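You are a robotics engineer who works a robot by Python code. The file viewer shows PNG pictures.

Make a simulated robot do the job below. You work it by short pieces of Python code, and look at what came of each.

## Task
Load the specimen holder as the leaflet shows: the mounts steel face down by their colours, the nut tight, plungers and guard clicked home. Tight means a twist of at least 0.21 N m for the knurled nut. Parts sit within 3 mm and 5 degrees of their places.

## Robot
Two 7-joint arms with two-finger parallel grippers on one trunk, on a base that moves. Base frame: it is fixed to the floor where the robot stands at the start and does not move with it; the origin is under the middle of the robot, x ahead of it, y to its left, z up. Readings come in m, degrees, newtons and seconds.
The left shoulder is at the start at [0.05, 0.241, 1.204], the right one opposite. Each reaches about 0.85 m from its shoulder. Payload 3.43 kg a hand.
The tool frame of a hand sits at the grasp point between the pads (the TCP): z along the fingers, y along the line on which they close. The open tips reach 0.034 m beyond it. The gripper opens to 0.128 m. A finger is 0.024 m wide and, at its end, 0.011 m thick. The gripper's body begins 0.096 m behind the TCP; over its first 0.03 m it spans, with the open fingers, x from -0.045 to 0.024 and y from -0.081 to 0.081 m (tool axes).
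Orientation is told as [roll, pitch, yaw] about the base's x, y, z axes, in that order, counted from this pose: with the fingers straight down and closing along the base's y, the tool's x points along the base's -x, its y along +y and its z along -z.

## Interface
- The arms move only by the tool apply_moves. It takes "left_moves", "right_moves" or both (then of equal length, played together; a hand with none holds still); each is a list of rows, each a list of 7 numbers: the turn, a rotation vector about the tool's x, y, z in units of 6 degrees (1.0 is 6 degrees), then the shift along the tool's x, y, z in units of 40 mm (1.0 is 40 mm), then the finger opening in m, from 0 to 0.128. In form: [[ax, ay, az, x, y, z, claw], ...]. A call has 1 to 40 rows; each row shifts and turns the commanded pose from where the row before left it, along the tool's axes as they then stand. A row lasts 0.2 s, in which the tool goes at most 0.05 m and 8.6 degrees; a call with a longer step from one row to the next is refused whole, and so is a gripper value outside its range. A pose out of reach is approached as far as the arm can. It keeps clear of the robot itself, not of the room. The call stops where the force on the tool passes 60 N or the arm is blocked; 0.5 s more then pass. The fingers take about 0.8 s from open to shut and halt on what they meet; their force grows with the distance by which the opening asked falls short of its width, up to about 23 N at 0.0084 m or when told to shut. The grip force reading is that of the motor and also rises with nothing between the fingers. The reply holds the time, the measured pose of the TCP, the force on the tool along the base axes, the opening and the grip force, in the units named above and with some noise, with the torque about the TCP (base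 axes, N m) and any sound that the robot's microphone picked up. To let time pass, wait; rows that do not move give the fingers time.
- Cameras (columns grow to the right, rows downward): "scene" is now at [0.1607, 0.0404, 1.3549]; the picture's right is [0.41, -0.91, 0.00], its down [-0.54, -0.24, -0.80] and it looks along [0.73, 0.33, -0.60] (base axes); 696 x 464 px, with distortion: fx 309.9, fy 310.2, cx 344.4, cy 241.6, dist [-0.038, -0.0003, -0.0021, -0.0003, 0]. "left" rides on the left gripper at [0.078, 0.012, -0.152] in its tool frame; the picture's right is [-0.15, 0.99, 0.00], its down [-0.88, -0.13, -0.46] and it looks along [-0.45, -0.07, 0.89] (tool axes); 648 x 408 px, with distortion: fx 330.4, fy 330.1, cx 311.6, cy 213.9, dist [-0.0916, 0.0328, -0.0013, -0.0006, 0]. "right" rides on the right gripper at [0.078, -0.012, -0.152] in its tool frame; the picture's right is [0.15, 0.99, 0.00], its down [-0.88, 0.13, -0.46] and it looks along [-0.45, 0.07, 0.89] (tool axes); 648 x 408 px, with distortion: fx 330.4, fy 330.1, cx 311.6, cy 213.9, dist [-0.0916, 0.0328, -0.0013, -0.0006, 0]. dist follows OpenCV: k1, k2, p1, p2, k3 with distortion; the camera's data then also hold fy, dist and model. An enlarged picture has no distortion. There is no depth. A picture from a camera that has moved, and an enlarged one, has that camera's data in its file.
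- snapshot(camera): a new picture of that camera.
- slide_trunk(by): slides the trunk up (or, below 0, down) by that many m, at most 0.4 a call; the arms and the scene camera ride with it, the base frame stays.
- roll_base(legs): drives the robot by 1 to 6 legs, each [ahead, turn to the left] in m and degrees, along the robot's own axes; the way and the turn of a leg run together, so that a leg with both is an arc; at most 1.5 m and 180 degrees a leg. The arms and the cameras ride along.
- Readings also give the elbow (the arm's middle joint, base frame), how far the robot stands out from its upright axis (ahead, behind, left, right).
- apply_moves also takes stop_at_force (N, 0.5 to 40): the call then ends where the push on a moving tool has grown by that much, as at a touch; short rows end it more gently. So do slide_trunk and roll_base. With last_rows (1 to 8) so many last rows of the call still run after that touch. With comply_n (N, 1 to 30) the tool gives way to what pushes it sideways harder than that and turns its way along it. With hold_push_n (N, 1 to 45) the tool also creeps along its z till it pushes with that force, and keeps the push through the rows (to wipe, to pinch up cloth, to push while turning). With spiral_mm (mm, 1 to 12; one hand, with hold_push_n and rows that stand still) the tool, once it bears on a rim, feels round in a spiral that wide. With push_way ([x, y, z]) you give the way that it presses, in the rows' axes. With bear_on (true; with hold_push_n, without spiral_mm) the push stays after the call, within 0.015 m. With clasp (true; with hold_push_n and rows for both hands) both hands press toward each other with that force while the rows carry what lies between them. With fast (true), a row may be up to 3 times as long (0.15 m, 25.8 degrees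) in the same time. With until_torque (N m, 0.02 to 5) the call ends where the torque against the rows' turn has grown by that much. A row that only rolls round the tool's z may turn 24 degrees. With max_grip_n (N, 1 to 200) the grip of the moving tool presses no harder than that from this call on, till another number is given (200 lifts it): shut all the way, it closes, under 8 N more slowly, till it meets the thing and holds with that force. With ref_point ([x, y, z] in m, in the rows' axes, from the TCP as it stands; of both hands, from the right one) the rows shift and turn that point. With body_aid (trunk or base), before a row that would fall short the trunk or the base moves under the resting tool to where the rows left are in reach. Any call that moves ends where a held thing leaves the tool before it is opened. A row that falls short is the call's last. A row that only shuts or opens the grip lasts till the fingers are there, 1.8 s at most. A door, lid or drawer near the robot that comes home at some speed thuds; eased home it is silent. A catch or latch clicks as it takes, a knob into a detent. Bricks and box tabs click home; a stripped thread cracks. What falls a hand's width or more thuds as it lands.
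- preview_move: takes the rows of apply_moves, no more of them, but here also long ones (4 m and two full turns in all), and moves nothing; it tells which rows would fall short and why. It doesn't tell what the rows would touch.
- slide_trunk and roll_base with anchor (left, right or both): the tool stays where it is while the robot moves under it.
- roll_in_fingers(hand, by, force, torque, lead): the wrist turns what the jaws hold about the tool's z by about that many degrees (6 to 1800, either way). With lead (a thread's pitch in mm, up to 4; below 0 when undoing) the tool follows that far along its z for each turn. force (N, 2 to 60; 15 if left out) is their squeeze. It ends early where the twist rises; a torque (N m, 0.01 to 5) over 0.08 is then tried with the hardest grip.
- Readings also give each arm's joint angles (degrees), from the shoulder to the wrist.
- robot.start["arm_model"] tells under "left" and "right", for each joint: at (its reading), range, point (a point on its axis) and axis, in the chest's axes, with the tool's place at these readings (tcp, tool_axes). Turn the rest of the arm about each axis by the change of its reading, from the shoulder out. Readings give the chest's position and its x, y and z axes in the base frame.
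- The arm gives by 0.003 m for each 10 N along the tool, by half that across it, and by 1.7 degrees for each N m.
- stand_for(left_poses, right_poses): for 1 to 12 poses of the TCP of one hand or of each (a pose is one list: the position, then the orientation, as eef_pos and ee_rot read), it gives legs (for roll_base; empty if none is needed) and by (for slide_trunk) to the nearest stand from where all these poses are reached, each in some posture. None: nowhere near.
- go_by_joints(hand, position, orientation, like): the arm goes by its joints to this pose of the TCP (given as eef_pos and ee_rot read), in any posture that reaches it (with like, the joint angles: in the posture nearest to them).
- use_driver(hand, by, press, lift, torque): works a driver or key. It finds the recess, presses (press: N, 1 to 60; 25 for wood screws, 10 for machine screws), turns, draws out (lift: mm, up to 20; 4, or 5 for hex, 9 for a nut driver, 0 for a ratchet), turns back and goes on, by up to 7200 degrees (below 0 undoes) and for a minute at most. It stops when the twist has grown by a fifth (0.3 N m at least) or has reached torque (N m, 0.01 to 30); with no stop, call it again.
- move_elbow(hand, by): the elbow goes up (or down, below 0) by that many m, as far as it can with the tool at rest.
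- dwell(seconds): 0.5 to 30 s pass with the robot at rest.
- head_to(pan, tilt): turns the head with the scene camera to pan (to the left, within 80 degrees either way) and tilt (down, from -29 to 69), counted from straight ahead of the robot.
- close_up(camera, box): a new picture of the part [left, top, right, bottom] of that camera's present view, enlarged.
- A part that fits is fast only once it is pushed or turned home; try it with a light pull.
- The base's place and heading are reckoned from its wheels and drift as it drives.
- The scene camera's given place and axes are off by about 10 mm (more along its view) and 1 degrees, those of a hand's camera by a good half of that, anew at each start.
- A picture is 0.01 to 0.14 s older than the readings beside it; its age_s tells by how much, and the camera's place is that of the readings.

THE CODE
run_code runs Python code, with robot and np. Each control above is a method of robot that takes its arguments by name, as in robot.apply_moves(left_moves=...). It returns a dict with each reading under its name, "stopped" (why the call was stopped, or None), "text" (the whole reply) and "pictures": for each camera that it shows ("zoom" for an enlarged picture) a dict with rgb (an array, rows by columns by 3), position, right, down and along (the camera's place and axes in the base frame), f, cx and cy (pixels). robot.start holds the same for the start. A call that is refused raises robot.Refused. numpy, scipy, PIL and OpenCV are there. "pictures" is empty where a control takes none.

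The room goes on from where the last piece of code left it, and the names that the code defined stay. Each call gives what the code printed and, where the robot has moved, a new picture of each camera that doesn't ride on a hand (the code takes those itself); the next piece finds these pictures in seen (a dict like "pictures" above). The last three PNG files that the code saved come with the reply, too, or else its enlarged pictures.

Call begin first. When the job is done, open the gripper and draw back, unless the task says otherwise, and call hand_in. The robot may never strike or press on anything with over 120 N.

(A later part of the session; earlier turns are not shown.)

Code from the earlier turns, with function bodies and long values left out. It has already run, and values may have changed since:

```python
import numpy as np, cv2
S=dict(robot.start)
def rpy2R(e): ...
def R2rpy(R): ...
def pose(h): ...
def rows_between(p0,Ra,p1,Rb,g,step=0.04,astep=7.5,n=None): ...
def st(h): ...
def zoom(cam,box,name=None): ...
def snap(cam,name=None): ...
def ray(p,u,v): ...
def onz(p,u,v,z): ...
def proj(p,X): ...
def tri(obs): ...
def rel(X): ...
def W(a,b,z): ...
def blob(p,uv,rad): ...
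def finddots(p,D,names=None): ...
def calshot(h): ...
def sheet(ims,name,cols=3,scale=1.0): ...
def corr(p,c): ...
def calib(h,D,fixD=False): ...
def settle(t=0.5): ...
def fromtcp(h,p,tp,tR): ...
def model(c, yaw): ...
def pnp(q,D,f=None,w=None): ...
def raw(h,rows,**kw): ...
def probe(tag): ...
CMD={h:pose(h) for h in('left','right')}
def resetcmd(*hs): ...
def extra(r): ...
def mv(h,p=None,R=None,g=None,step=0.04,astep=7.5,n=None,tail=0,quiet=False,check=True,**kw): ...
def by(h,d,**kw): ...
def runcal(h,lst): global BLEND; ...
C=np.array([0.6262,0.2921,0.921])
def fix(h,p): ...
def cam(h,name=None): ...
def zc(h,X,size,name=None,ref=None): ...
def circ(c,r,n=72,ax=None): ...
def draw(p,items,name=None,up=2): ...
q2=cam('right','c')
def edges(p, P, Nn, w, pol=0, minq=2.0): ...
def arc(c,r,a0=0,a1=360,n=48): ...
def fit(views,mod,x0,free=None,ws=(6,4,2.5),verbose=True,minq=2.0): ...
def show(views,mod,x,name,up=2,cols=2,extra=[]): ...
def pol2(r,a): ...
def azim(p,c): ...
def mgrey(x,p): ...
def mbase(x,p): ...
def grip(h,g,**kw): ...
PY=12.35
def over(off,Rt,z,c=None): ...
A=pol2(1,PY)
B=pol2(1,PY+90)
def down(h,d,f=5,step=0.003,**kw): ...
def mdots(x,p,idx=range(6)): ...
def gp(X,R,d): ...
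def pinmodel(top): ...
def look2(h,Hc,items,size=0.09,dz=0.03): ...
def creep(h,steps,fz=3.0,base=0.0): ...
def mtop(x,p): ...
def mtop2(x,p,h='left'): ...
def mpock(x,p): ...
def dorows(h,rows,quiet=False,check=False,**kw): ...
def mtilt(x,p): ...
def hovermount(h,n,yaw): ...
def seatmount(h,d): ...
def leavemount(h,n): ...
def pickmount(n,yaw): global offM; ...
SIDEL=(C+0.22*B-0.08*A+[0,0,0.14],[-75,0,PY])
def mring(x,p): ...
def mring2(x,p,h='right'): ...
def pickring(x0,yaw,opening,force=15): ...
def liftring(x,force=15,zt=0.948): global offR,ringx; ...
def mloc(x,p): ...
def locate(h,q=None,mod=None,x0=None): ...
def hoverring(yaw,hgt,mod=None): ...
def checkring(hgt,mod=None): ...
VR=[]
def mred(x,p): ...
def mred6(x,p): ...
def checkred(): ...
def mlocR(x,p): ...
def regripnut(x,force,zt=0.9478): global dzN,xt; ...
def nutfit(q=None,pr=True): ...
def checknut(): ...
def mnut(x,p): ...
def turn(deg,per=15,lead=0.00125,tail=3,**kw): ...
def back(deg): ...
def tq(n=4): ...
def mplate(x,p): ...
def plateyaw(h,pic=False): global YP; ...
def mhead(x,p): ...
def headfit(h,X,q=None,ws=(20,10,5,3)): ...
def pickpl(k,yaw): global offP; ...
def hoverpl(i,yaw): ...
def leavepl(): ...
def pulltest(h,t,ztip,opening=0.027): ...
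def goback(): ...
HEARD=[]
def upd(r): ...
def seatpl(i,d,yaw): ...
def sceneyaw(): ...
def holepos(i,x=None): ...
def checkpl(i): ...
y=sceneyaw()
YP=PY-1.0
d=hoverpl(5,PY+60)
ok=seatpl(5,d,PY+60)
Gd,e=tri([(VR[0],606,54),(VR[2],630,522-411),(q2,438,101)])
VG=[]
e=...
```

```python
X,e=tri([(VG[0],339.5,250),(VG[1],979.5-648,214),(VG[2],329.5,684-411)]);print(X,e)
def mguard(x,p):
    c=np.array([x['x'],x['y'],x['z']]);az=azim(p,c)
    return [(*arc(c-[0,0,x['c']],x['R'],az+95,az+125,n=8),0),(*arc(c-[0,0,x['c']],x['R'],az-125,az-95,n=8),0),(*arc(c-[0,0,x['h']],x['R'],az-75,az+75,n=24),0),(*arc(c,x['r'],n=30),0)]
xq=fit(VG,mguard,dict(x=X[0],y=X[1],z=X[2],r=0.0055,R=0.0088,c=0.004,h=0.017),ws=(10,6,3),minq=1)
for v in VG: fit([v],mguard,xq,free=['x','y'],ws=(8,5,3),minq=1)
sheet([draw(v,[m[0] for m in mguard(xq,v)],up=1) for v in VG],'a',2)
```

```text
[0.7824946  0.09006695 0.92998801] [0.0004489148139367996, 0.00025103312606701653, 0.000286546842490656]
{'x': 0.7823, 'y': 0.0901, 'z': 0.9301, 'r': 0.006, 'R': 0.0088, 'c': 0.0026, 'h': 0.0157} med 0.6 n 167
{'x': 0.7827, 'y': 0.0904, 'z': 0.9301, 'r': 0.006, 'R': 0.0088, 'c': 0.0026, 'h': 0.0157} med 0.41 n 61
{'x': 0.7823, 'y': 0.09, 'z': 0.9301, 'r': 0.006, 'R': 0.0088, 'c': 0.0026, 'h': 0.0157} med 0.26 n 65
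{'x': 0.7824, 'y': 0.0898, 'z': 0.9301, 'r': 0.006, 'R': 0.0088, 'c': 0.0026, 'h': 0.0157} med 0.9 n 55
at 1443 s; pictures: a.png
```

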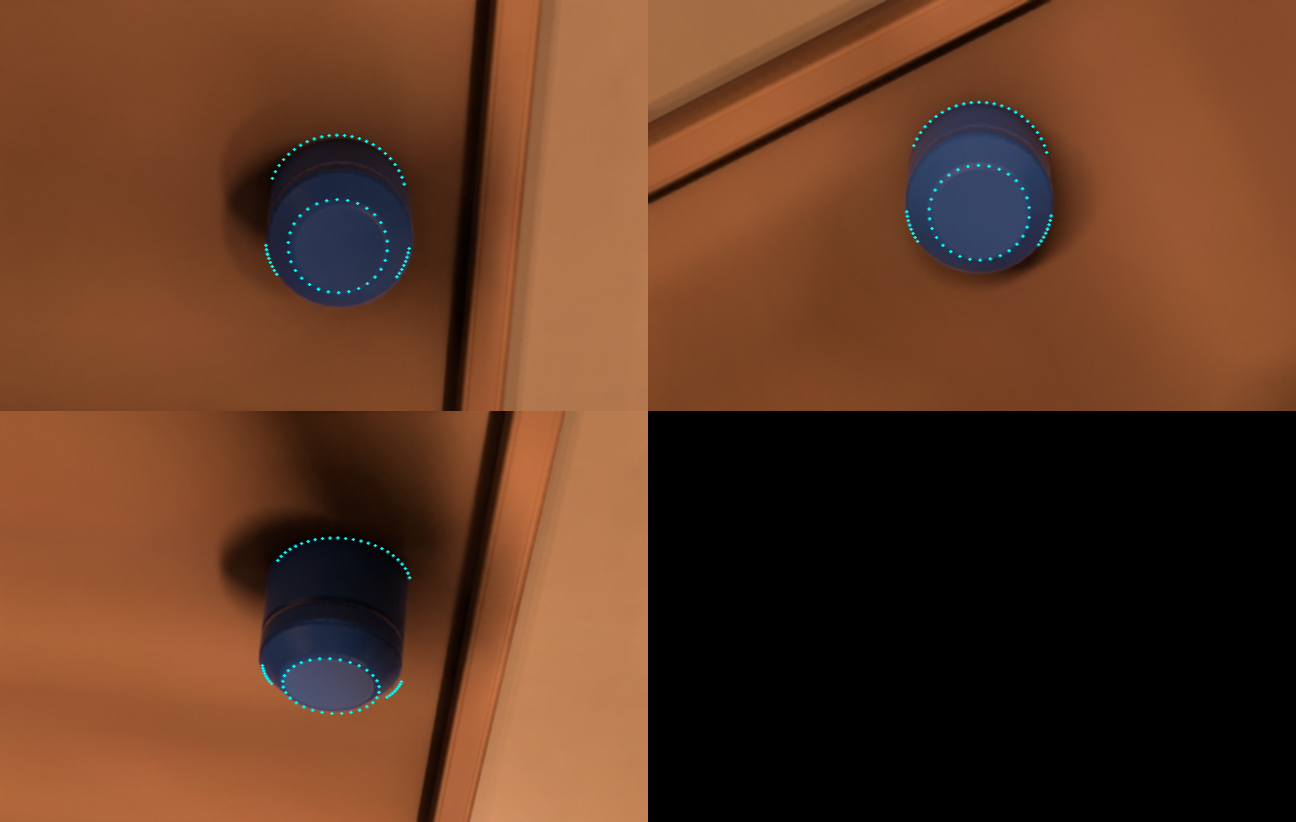

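```python
h='right';yw=PY-90;R=rpy2R([0,-8,yw]);fw=pol2(1,yw);GX=np.array([xq['x'],xq['y'],xq['z']])
def gfit(X,q=None):
    z=zc('right',X-[0,0,0.008],0.045,ref=q);x=fit([z],mguard,dict(xq,x=X[0],y=X[1],z=X[2]),free=['x','y'],ws=(14,8,4,3),minq=1,verbose=False)
    return np.array([x[k] for k in 'xyz']),draw(z,[m[0] for m in mguard(x,z)],up=1)
mv(h,GX+[0,0,0.08],[0,-8,PY-40],g=0.034,quiet=True)
mv(h,gp(GX+0.002*fw+[0,0,0.03],R,0.034),R,quiet=True)
mv(h,gp(GX+0.002*fw+[0,0,0.004],R,0.034),R,step=0.01,quiet=True);settle(1)
X,im1=gfit(GX);print((X-GX)*1e3);assert np.linalg.norm(X-GX)<0.0025
mv(h,gp(X+0.002*fw+[0,0,-0.013],R,0.034),R,step=0.003,quiet=True,stop_at_force=3);assert not S['stopped']
grip(h,0.0,max_grip_n=10,quiet=True);settle();st(h)
offR=CMD[h][1].T@(X-CMD[h][0])
by(h,[0,0,0.015],step=0.004,quiet=True)
X,im2=gfit(CMD[h][0]+CMD[h][1]@offR);offR=CMD[h][1].T@(X-CMD[h][0]);print(offR*1e3)
sheet([im1,im2],'p',2)
R=rpy2R([0,-8,PY])
mv(h,over(offR,R,0.948,C-0.135*B+0.02*A),R,step=0.012,astep=5,quiet=True)
mv(h,over(offR,R,1.01,C-0.125*B),R,step=0.008,quiet=True)
mv(h,over(offR,R,1.012+0.017+0.008,C-0.05*B),R,step=0.008,quiet=True)
mv(h,over(offR,R,1.012+0.017+0.008),R,step=0.008,quiet=True)
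mv(h,over(offR,R,1.012+0.017+0.004),R,step=0.004,quiet=True);settle(1);st(h)
q=cam(h);v=zc(h,C+[0,0,0.04],0.2,ref=q)
PLFREE=[]
x1=fit([v],mplate,dict(x=C[0],y=C[1],z=0.9645,yaw=PY),free=['x','y','z'],ws=(6,3,1.5))
X,im=gfit(CMD[h][0]+CMD[h][1]@offR,q)
d=np.array([x1['x']-X[0],x1['y']-X[1],0]);print('corr',d@A*1e3,d@B*1e3)
ax=[C+[0,0,k] for k in np.arange(0.075,0.115,0.003)]
sheet([draw(v,[m[0] for m in mplate(x1,v)],up=1),im,draw(zc('left',C+[0,0,0.095],0.05),[ax,circ(np.r_[C[:2],X[2]-0.016],0.009,30)],up=1),zc('scene',C+[0,0,0.09],0.06)['rgb']],'a',2)
```

```text
[-0.92291937 -0.41441851  0.        ]
right pos [0.7806, 0.0921, 0.9504] rot [0.0, -7.9, -77.9] F [0.6, -0.1, -0.3] M [-0.01, 0.02, -0.03] w 0.0177 gf 9.3 stop None t 1452.3
[ 0.09265877 -0.12944939 20.83531124]
right pos [0.6234, 0.2919, 1.0537] rot [0.1, -8.0, 12.2] F [0.3, 0.4, 0.5] M [-0.01, 0.02, 0.01] w 0.0173 gf 9.0 stop None t 1465.3
{'x': 0.627, 'y': 0.2915, 'z': 0.9637, 'yaw': 12.35} med 0.31 n 75
corr 0.48464827352300716 -0.8462863358485606
at 1465 s; pictures: scene, p.png, a.png
```

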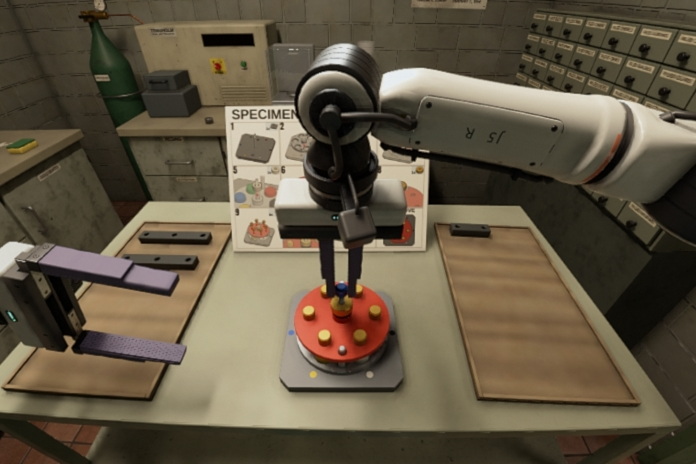

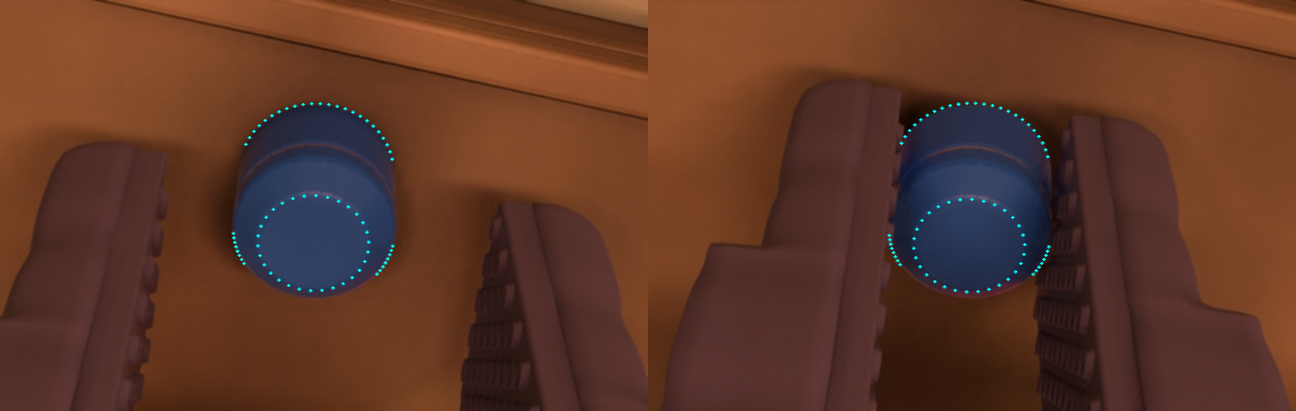

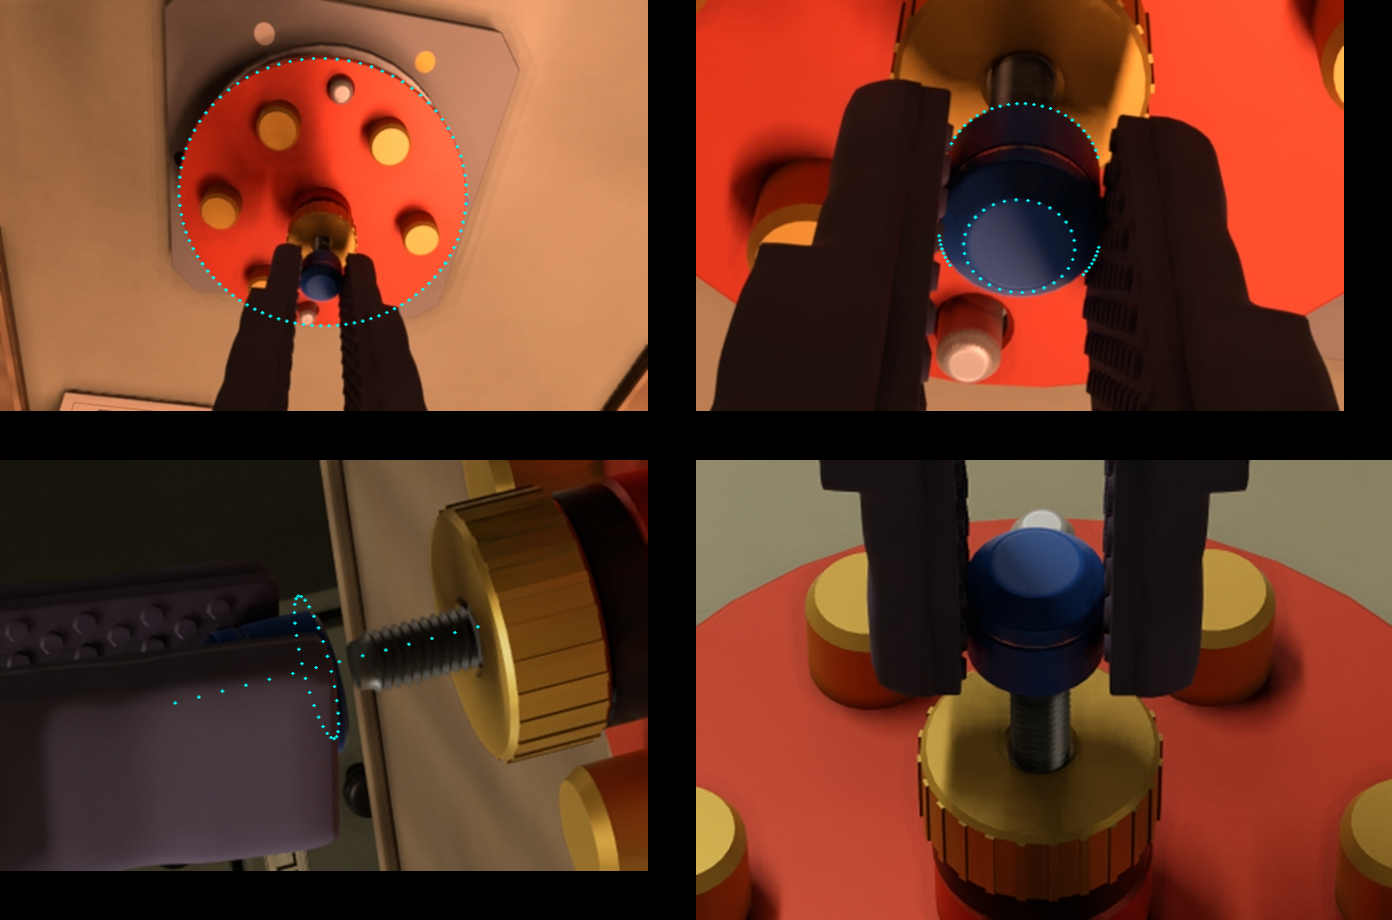

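```python
by('right',-0.00075*B,quiet=True);n0=len(HEARD)
hit=creep('right',[0.002,0.002,0.001,0.001,0.001,0.002,0.002,0.001,0.001,0.001,0.001,0.001,0.001,0.001,0.001,0.001],fz=5)
print((CMD['right'][0]+CMD['right'][1]@offR).round(4),HEARD[n0:])
sheet([zc('left',C+[0,0,0.088],0.05)['rgb'],zc('scene',C+[0,0,0.085],0.06)['rgb']],'a',2)
```

```text
[0.6235 0.2909 1.0515] 1.0511 F(A,B,z) [-0.8  0.2  0.4] [0.0, -0.04, 0.0] 0.0173
[0.6235 0.291  1.0495] 1.0486 F(A,B,z) [ 0.4 -0.2 -0.6] [-0.03, 0.03, 0.01] 0.0173
[0.6235 0.2911 1.0484] 1.0471 F(A,B,z) [ 0.1 -0.1  0.4] [0.0, 0.0, 0.01] 0.0173
[0.6236 0.2912 1.0473] 1.0464 F(A,B,z) [-0.6 -0.1 -0.3] [0.0, 0.0, -0.03] 0.0173
[0.6236 0.2912 1.0463] 1.0468 F(A,B,z) [-0.6  0.1  0.6] [-0.01, -0.01, -0.03] 0.0173
[0.6237 0.2913 1.0443] 1.0445 F(A,B,z) [0.3 0.3 0.4] [-0.01, -0.01, -0.02] 0.0173
[0.6237 0.2913 1.0423] 1.042 F(A,B,z) [-2.3  0.9  0.2] [0.0, 0.09, -0.03] 0.0173
[0.6237 0.2913 1.0414] 1.042 F(A,B,z) [-0.5 -0.3 -0.1] [0.02, 0.05, -0.02] 0.0173
[0.6237 0.2913 1.0403] 1.0401 F(A,B,z) [-0.3  0.1  0.3] [-0.02, 0.04, 0.02] 0.0173
[0.6236 0.2913 1.0394] 1.0396 F(A,B,z) [-1.   0.1  1.3] [-0.02, -0.04, -0.01] 0.0173
  >> ['heard: snap']
[0.6236 0.2913 1.0384] 1.0396 F(A,B,z) [-2.4  0.7  4. ] [-0.07, 0.08, 0.01] 0.0173
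[0.6236 0.2913 1.0374] 1.0396 F(A,B,z) [-2.7 -0.   6.9] [-0.03, 0.03, 0.01] 0.0173
[0.6263 0.2918 1.0167] [(1476.5, 'heard: snap')]
at 1477 s; pictures: scene, a.png
```

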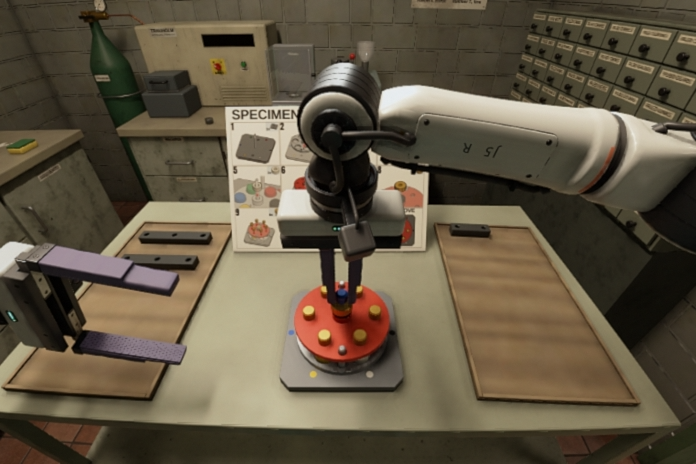

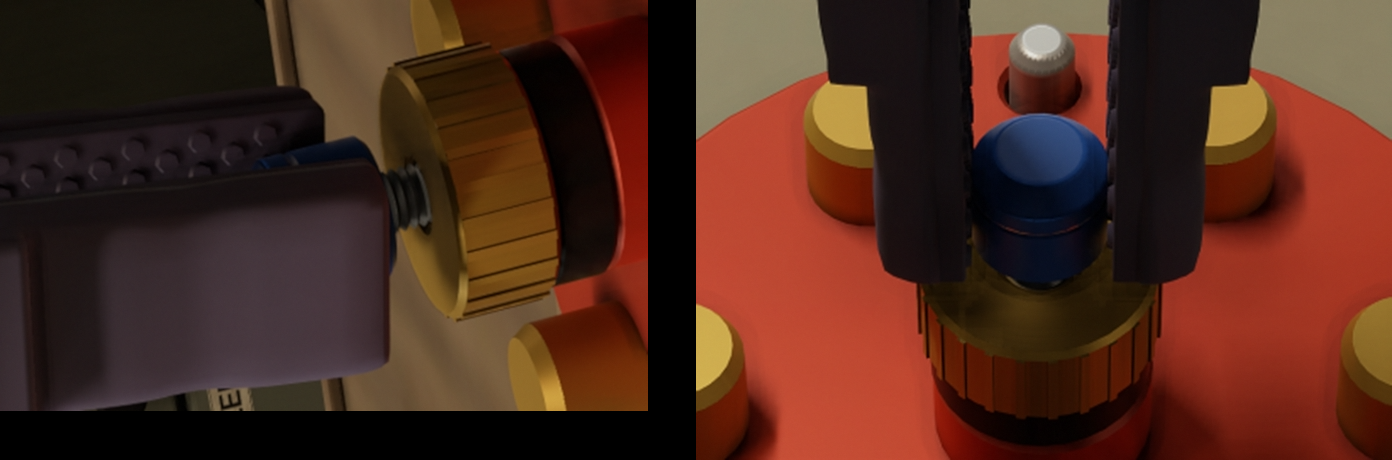

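```python
by('right',[0,0,0.0019]-0.0003*A,quiet=True);settle(1);st('right');z0=CMD['right'][0][2]
for i in range(6):
    by('right',[0,0,0.0003],quiet=True);settle(1);F=S['right_contact_force'];print(round((CMD['right'][0][2]-z0)*1e3,1),F)
    if F[2]<-2:break
mv('right',CMD['right'][0]*[1,1,0]+[0,0,z0],quiet=True)
grip('right',0.04,quiet=True)
by('right',[0,0,0.05],step=0.012,quiet=True)
def mfinal(x,p):
    t=np.array([x['x'],x['y'],x['z']])
    return [(*arc(t,0.0726,n=90),0)]+[(*arc(t+pol2(0.0498,x['yaw']+30+60*i)+[0,0,x['h']],0.008,n=24),0) for i in range(6)]
VV=[];ims=[]
for pp,e in [(C+[0,0,0.165]-0.01*A,[0,0,PY]),(C+[0,0,0.165]-0.01*B,[0,0,PY-90]),(C+[0,0,0.16]-0.05*A,[0,-25,PY])]:
    mv('right',pp,e,g=0.128,quiet=True);settle(1);v=zc('right',C+[0,0,0.03],0.21);VV.append(v)
    x1=fit([v],mfinal,dict(x=C[0],y=C[1],z=0.9645,yaw=PY,h=0.016),free=['x','y','z','yaw'],ws=(5,2.5,1.5))
    x2=fit([v],mdots,dict(x=C[0],y=C[1],z=C[2],yaw=PY,rd=0.005),free=['x','y','yaw'],ws=(4,2,1.5))
    ims.append(draw(v,[m[0] for m in mfinal(x1,v)+mdots(x2,v)],up=1))
sheet(ims+[zc('left',C+[0,0,0.045],0.16)['rgb']],'a',2)
print(HEARD)
```

```text
right pos [0.6231, 0.292, 1.0396] rot [0.0, -7.9, 12.2] F [-2.7, -0.1, 2.7] M [-0.01, 0.04, 0.0] w 0.0173 gf 8.4 stop None t 1478.8
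0.3 [-1.6, -0.9, 2.6]
0.6 [-2.2, -0.4, 2.4]
0.9 [-2.1, -1.1, 2.8]
1.1 [-3.4, -0.6, 1.4]
1.3 [-3.2, -0.7, 1.0]
1.5 [-2.5, -1.1, 0.3]
{'x': 0.6264, 'y': 0.2919, 'z': 0.9634, 'yaw': 13.0034, 'h': 0.016} med 0.23 n 226
{'x': 0.6266, 'y': 0.2922, 'z': 0.921, 'yaw': 12.17, 'rd': 0.005} med 0.45 n 84
{'x': 0.626, 'y': 0.2923, 'z': 0.9636, 'yaw': 12.8499, 'h': 0.016} med 0.24 n 232
{'x': 0.626, 'y': 0.2926, 'z': 0.921, 'yaw': 12.1248, 'rd': 0.005} med 0.48 n 90
{'x': 0.6266, 'y': 0.2925, 'z': 0.963, 'yaw': 13.2156, 'h': 0.016} med 0.24 n 213
{'x': 0.626, 'y': 0.2928, 'z': 0.921, 'yaw': 12.481, 'rd': 0.005} med 0.25 n 89
[(1215.3, 'heard: snap'), (1271.2, 'heard: snap'), (1318.6, 'heard: snap'), (1371.0, 'heard: snap'), (1410.3, 'heard: snap'), (1476.5, 'heard: snap')]
at 1500 s; pictures: scene, a.png
```

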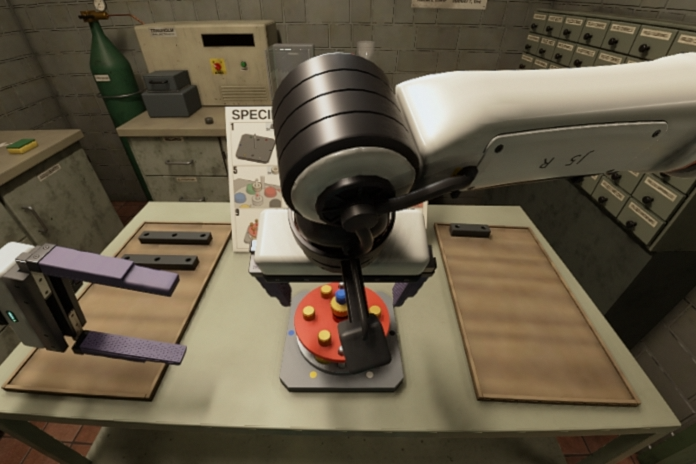

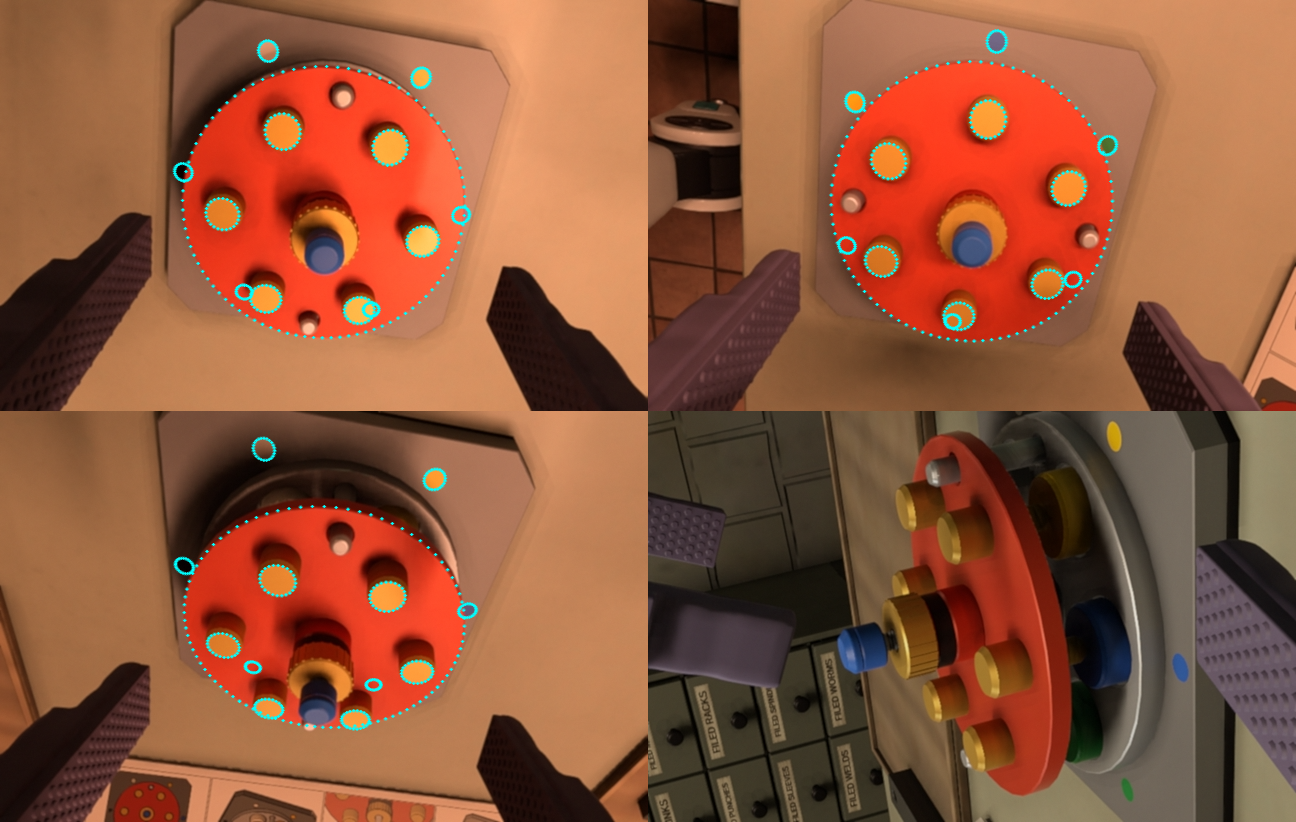

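```python
st('left'); st('right')
r=robot.snapshot(camera='left')
from PIL import Image
Image.fromarray(r['pictures']['left']['rgb']).save('l.png')
r=robot.snapshot(camera='right')
Image.fromarray(r['pictures']['right']['rgb']).save('r.png')
r=robot.snapshot(camera='scene')
Image.fromarray(r['pictures']['scene']['rgb']).save('s.png')
```

```text
left pos [0.5013, 0.4907, 1.0615] rot [-75.0, -0.1, 12.5] F [0.0, 0.8, 0.0] M [0.01, 0.01, 0.03] w 0.1278 gf 0.0 stop None t 1499.8
right pos [0.5773, 0.2814, 1.0801] rot [0.1, -25.4, 12.2] F [0.4, -0.2, 0.8] M [0.01, 0.01, 0.02] w 0.1277 gf 0.1 stop None t 1499.8
at 1500 s; pictures: l.png, r.png, s.png
```

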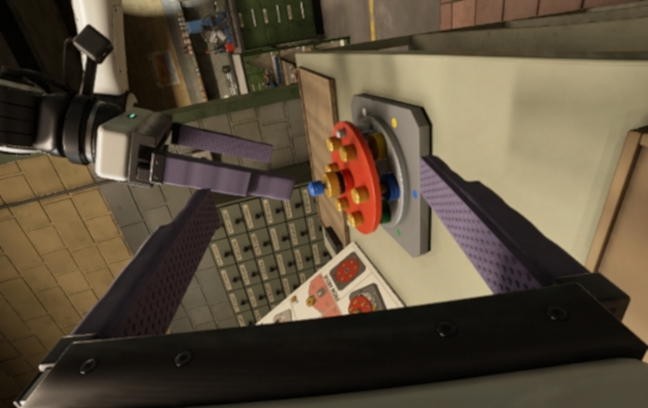

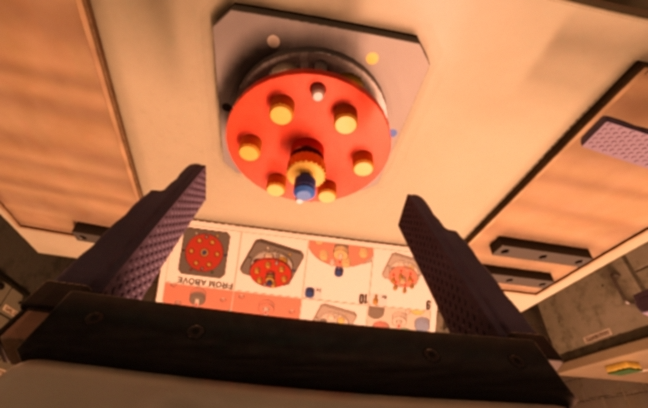

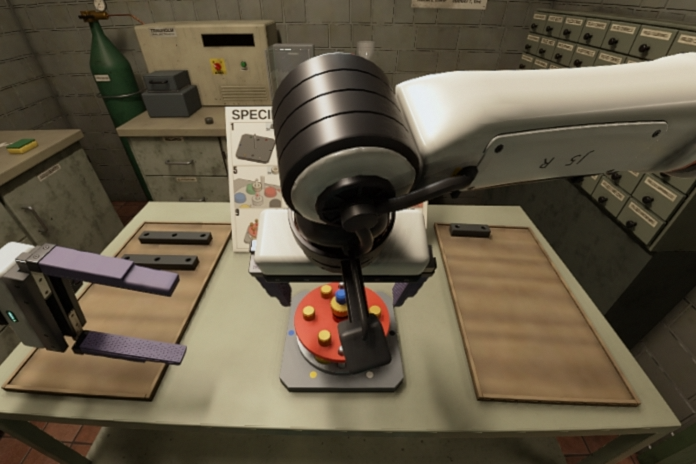

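```python
mv('right',[C[0],C[1],1.075],[0,0,PY],g=0.045,step=0.015,stop_at_force=3)
settle(0.5);st('right')
z1=zc('left',C+[0,0,0.09],0.12,'zl.png')
z2=zc('right',C+[0,0,0.09],0.10,'zr.png')
print(proj(z1,C+[0,0,0.098]),proj(z2,C+[0,0,0.098]))
```

```text
right pos [0.6262, 0.2918, 1.0769] rot [0.2, 0.1, 12.5] F [0.2, -0.8, -0.1] M [0.04, -0.02, -0.01] w 0.0833 gf 0.0 stop None t 1502.3
right pos [0.6262, 0.2917, 1.0769] rot [0.2, 0.2, 12.5] F [-0.4, -0.2, 0.2] M [0.01, -0.01, 0.0] w 0.0677 gf 0.5 stop None t 1503.1
[297.55124501 212.90097081] [323.96022012 218.9307772 ]
at 1504 s; pictures: scene, zl.png.png, zr.png.png
```

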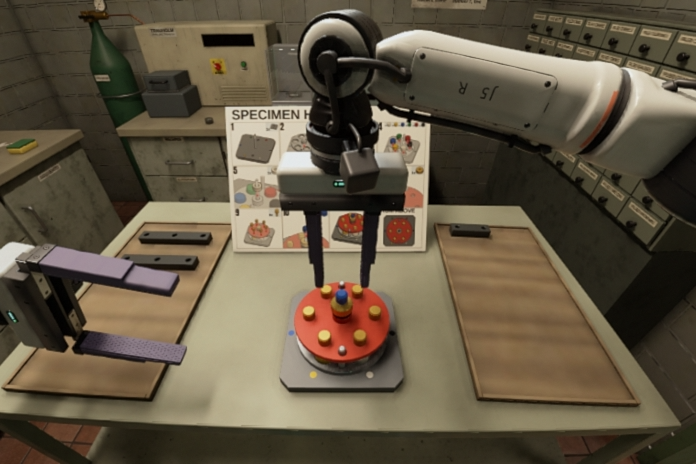

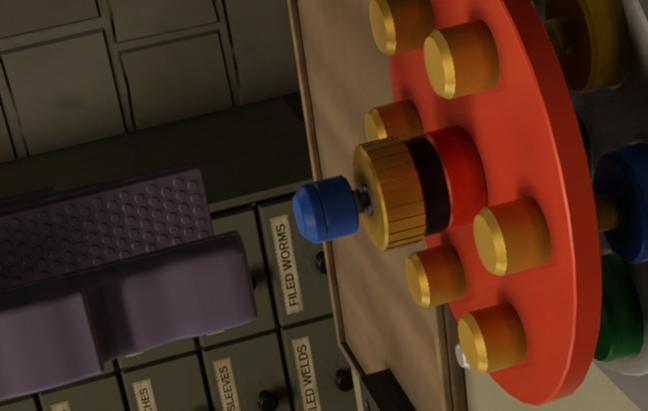

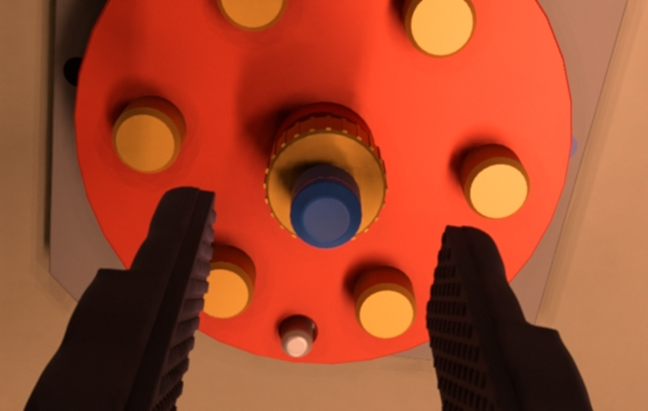

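```python
h='right'
grip(h,0.032,max_grip_n=200,quiet=True);settle(0.5)
mv(h,[C[0],C[1],1.008+0.034],step=0.006,quiet=True,stop_at_force=3);st(h)
assert not S['stopped']
grip(h,0.0,max_grip_n=10,quiet=True);settle(1);st(h)
z0=CMD[h][0][2];fast=False
for i in range(9):
    r=by(h,[0,0,0.0004],quiet=True,check=False);settle(1);F=S[h+'_contact_force']
    print('  pull',round((CMD[h][0][2]-z0)*1e3,1),S[h+'_eef_pos'],F,S[h+'_grip_width'])
    if F[2]<-2.3:fast=True;break
print(fast,HEARD[-3:])
zc('left',C+[0,0,0.09],0.07,'zl')
```

```text
right pos [0.6256, 0.2906, 1.0429] rot [0.2, 0.2, 12.5] F [0.8, 0.3, 0.4] M [-0.04, 0.01, -0.01] w 0.0323 gf 0.0 stop None t 1506.9
right pos [0.6254, 0.2915, 1.0416] rot [0.4, -0.2, 12.4] F [0.0, 2.6, -0.1] M [0.05, 0.0, -0.01] w 0.0176 gf 9.4 stop None t 1509.6
  pull 0.3 [0.6254, 0.2915, 1.0416] [-1.0, 3.5, -0.6] 0.0176
  pull 0.6 [0.6254, 0.2915, 1.0416] [0.6, 2.9, 0.9] 0.0176
  pull 0.9 [0.6254, 0.2916, 1.0416] [-0.5, 0.4, -4.0] 0.0176
True [(1371.0, 'heard: snap'), (1410.3, 'heard: snap'), (1476.5, 'heard: snap')]
at 1514 s; pictures: scene, zl.png
```

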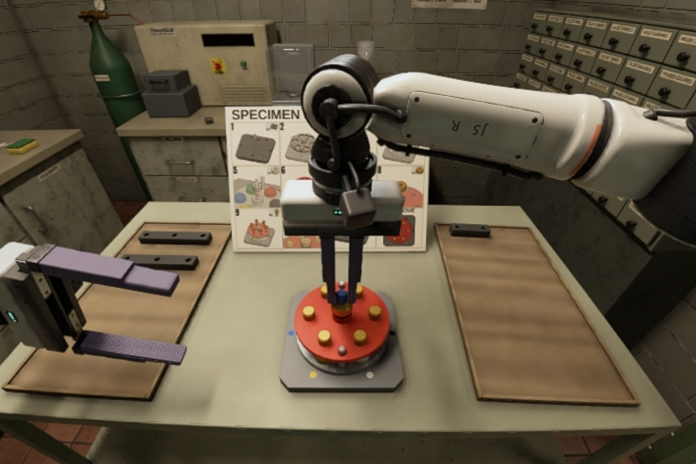

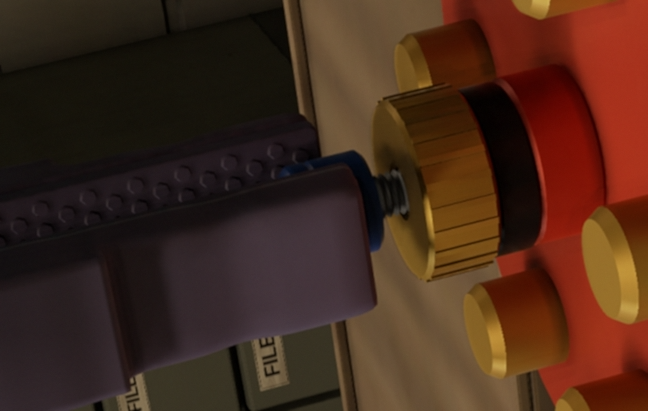

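```python
mv(h,CMD[h][0]*[1,1,0]+[0,0,z0],quiet=True);settle(0.5);st(h)
grip(h,0.04,quiet=True);settle(0.5)
by(h,[0,0,0.05],step=0.01,quiet=True);st(h)
a=zc('left',C+[0,0,0.06],0.13,'side')
b=zc('right',C+[0,0,0.06],0.19,'top')
mv('right',C-0.24*B-0.08*A+[0,0,0.2],[0,0,PY],g=0.128,max_grip_n=200)
mv('left',C+0.24*B-0.06*A+[0,0,0.19],[-35,0,PY])
settle(2)
c=zc('scene',C+[0,0,0.04],0.22,'sc')
print(HEARD[-3:])
```

```text
right pos [0.6254, 0.2916, 1.0416] rot [0.4, -0.1, 12.5] F [-1.2, -0.6, -3.8] M [-0.04, 0.05, 0.01] w 0.0176 gf 8.2 stop None t 1514.8
right pos [0.6267, 0.2914, 1.0926] rot [0.4, -0.1, 12.6] F [-0.3, -0.6, -0.2] M [0.0, -0.02, -0.01] w 0.0401 gf 0.2 stop None t 1518.9
right pos [0.5989, 0.0423, 1.1212] rot [0.2, -0.3, 12.5] F [0.5, -0.2, -0.6] M [0.03, -0.01, 0.0] w 0.1279 gf 0.1 stop None t 1520.7
left pos [0.5167, 0.5148, 1.111] rot [-34.9, 0.3, 12.4] F [0.8, 0.5, 1.1] M [0.0, -0.02, -0.01] w 0.1278 gf 0.0 stop None t 1522.4
[(1371.0, 'heard: snap'), (1410.3, 'heard: snap'), (1476.5, 'heard: snap')]
at 1524 s; pictures: scene, side.png, top.png, sc.png
```

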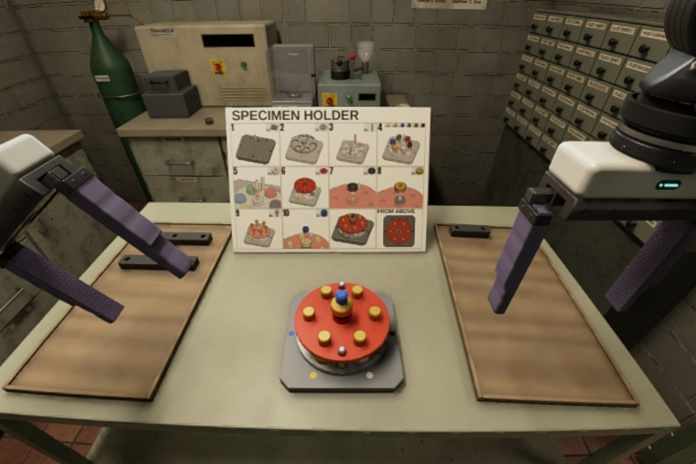

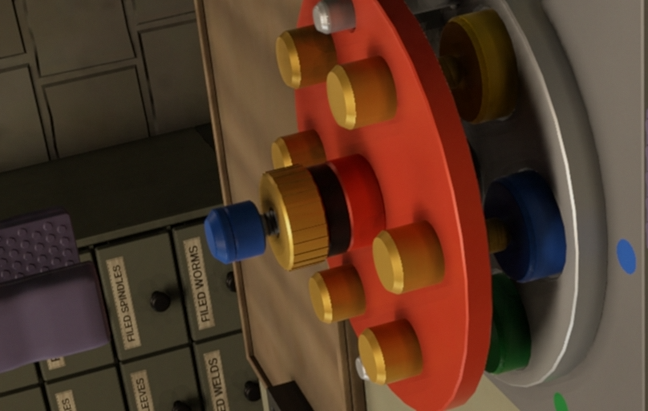

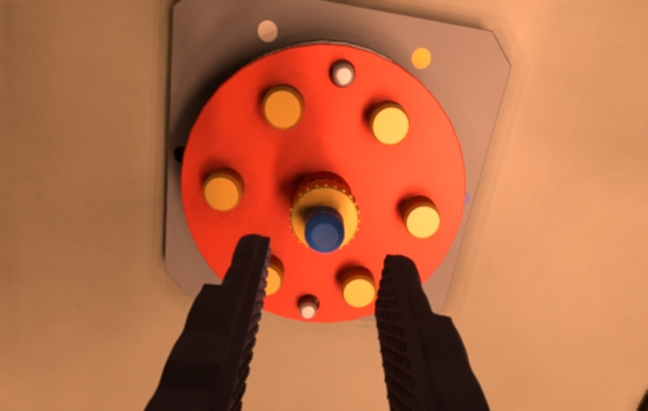

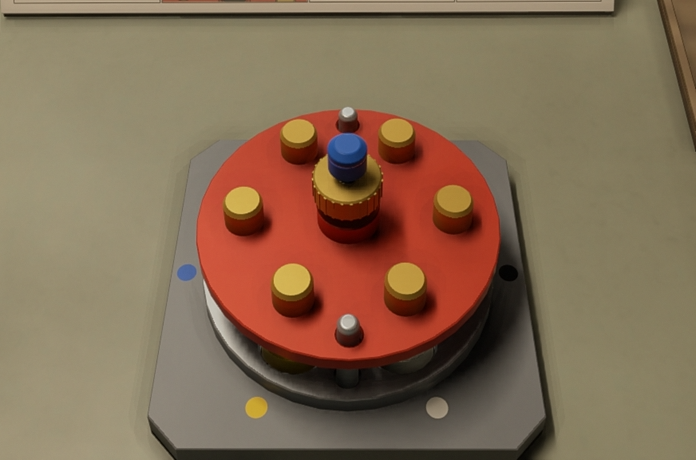

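```python
r=robot.close_up(camera='scene',box=[280,200,430,256])
Image.fromarray(r['pictures']['zoom']['rgb']).save('leaf_last.png')
r=robot.close_up(camera='scene',box=[222,104,438,256])
Image.fromarray(r['pictures']['zoom']['rgb']).save('leaf_all.png')
```

```text
at 1524 s; pictures: leaf_last.png, leaf_all.png
```

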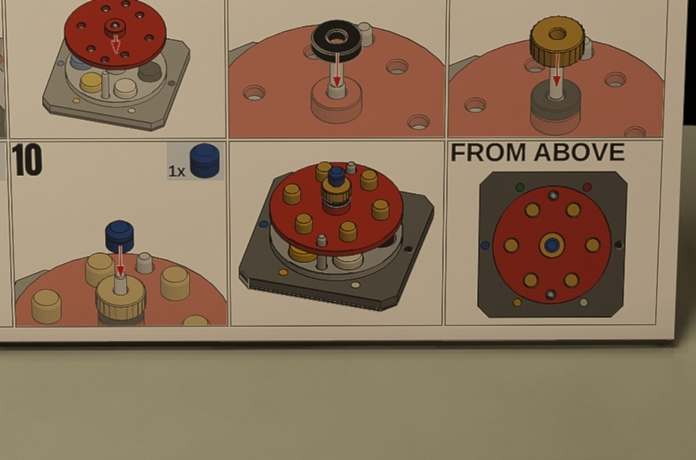

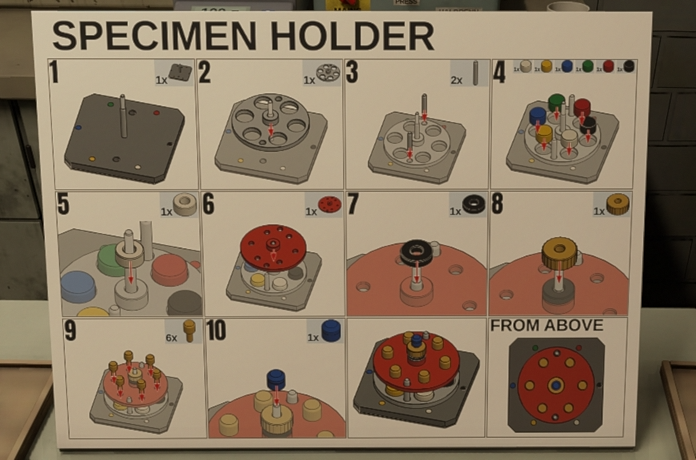

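Request:
hand_in()

```text
Handed in.
```

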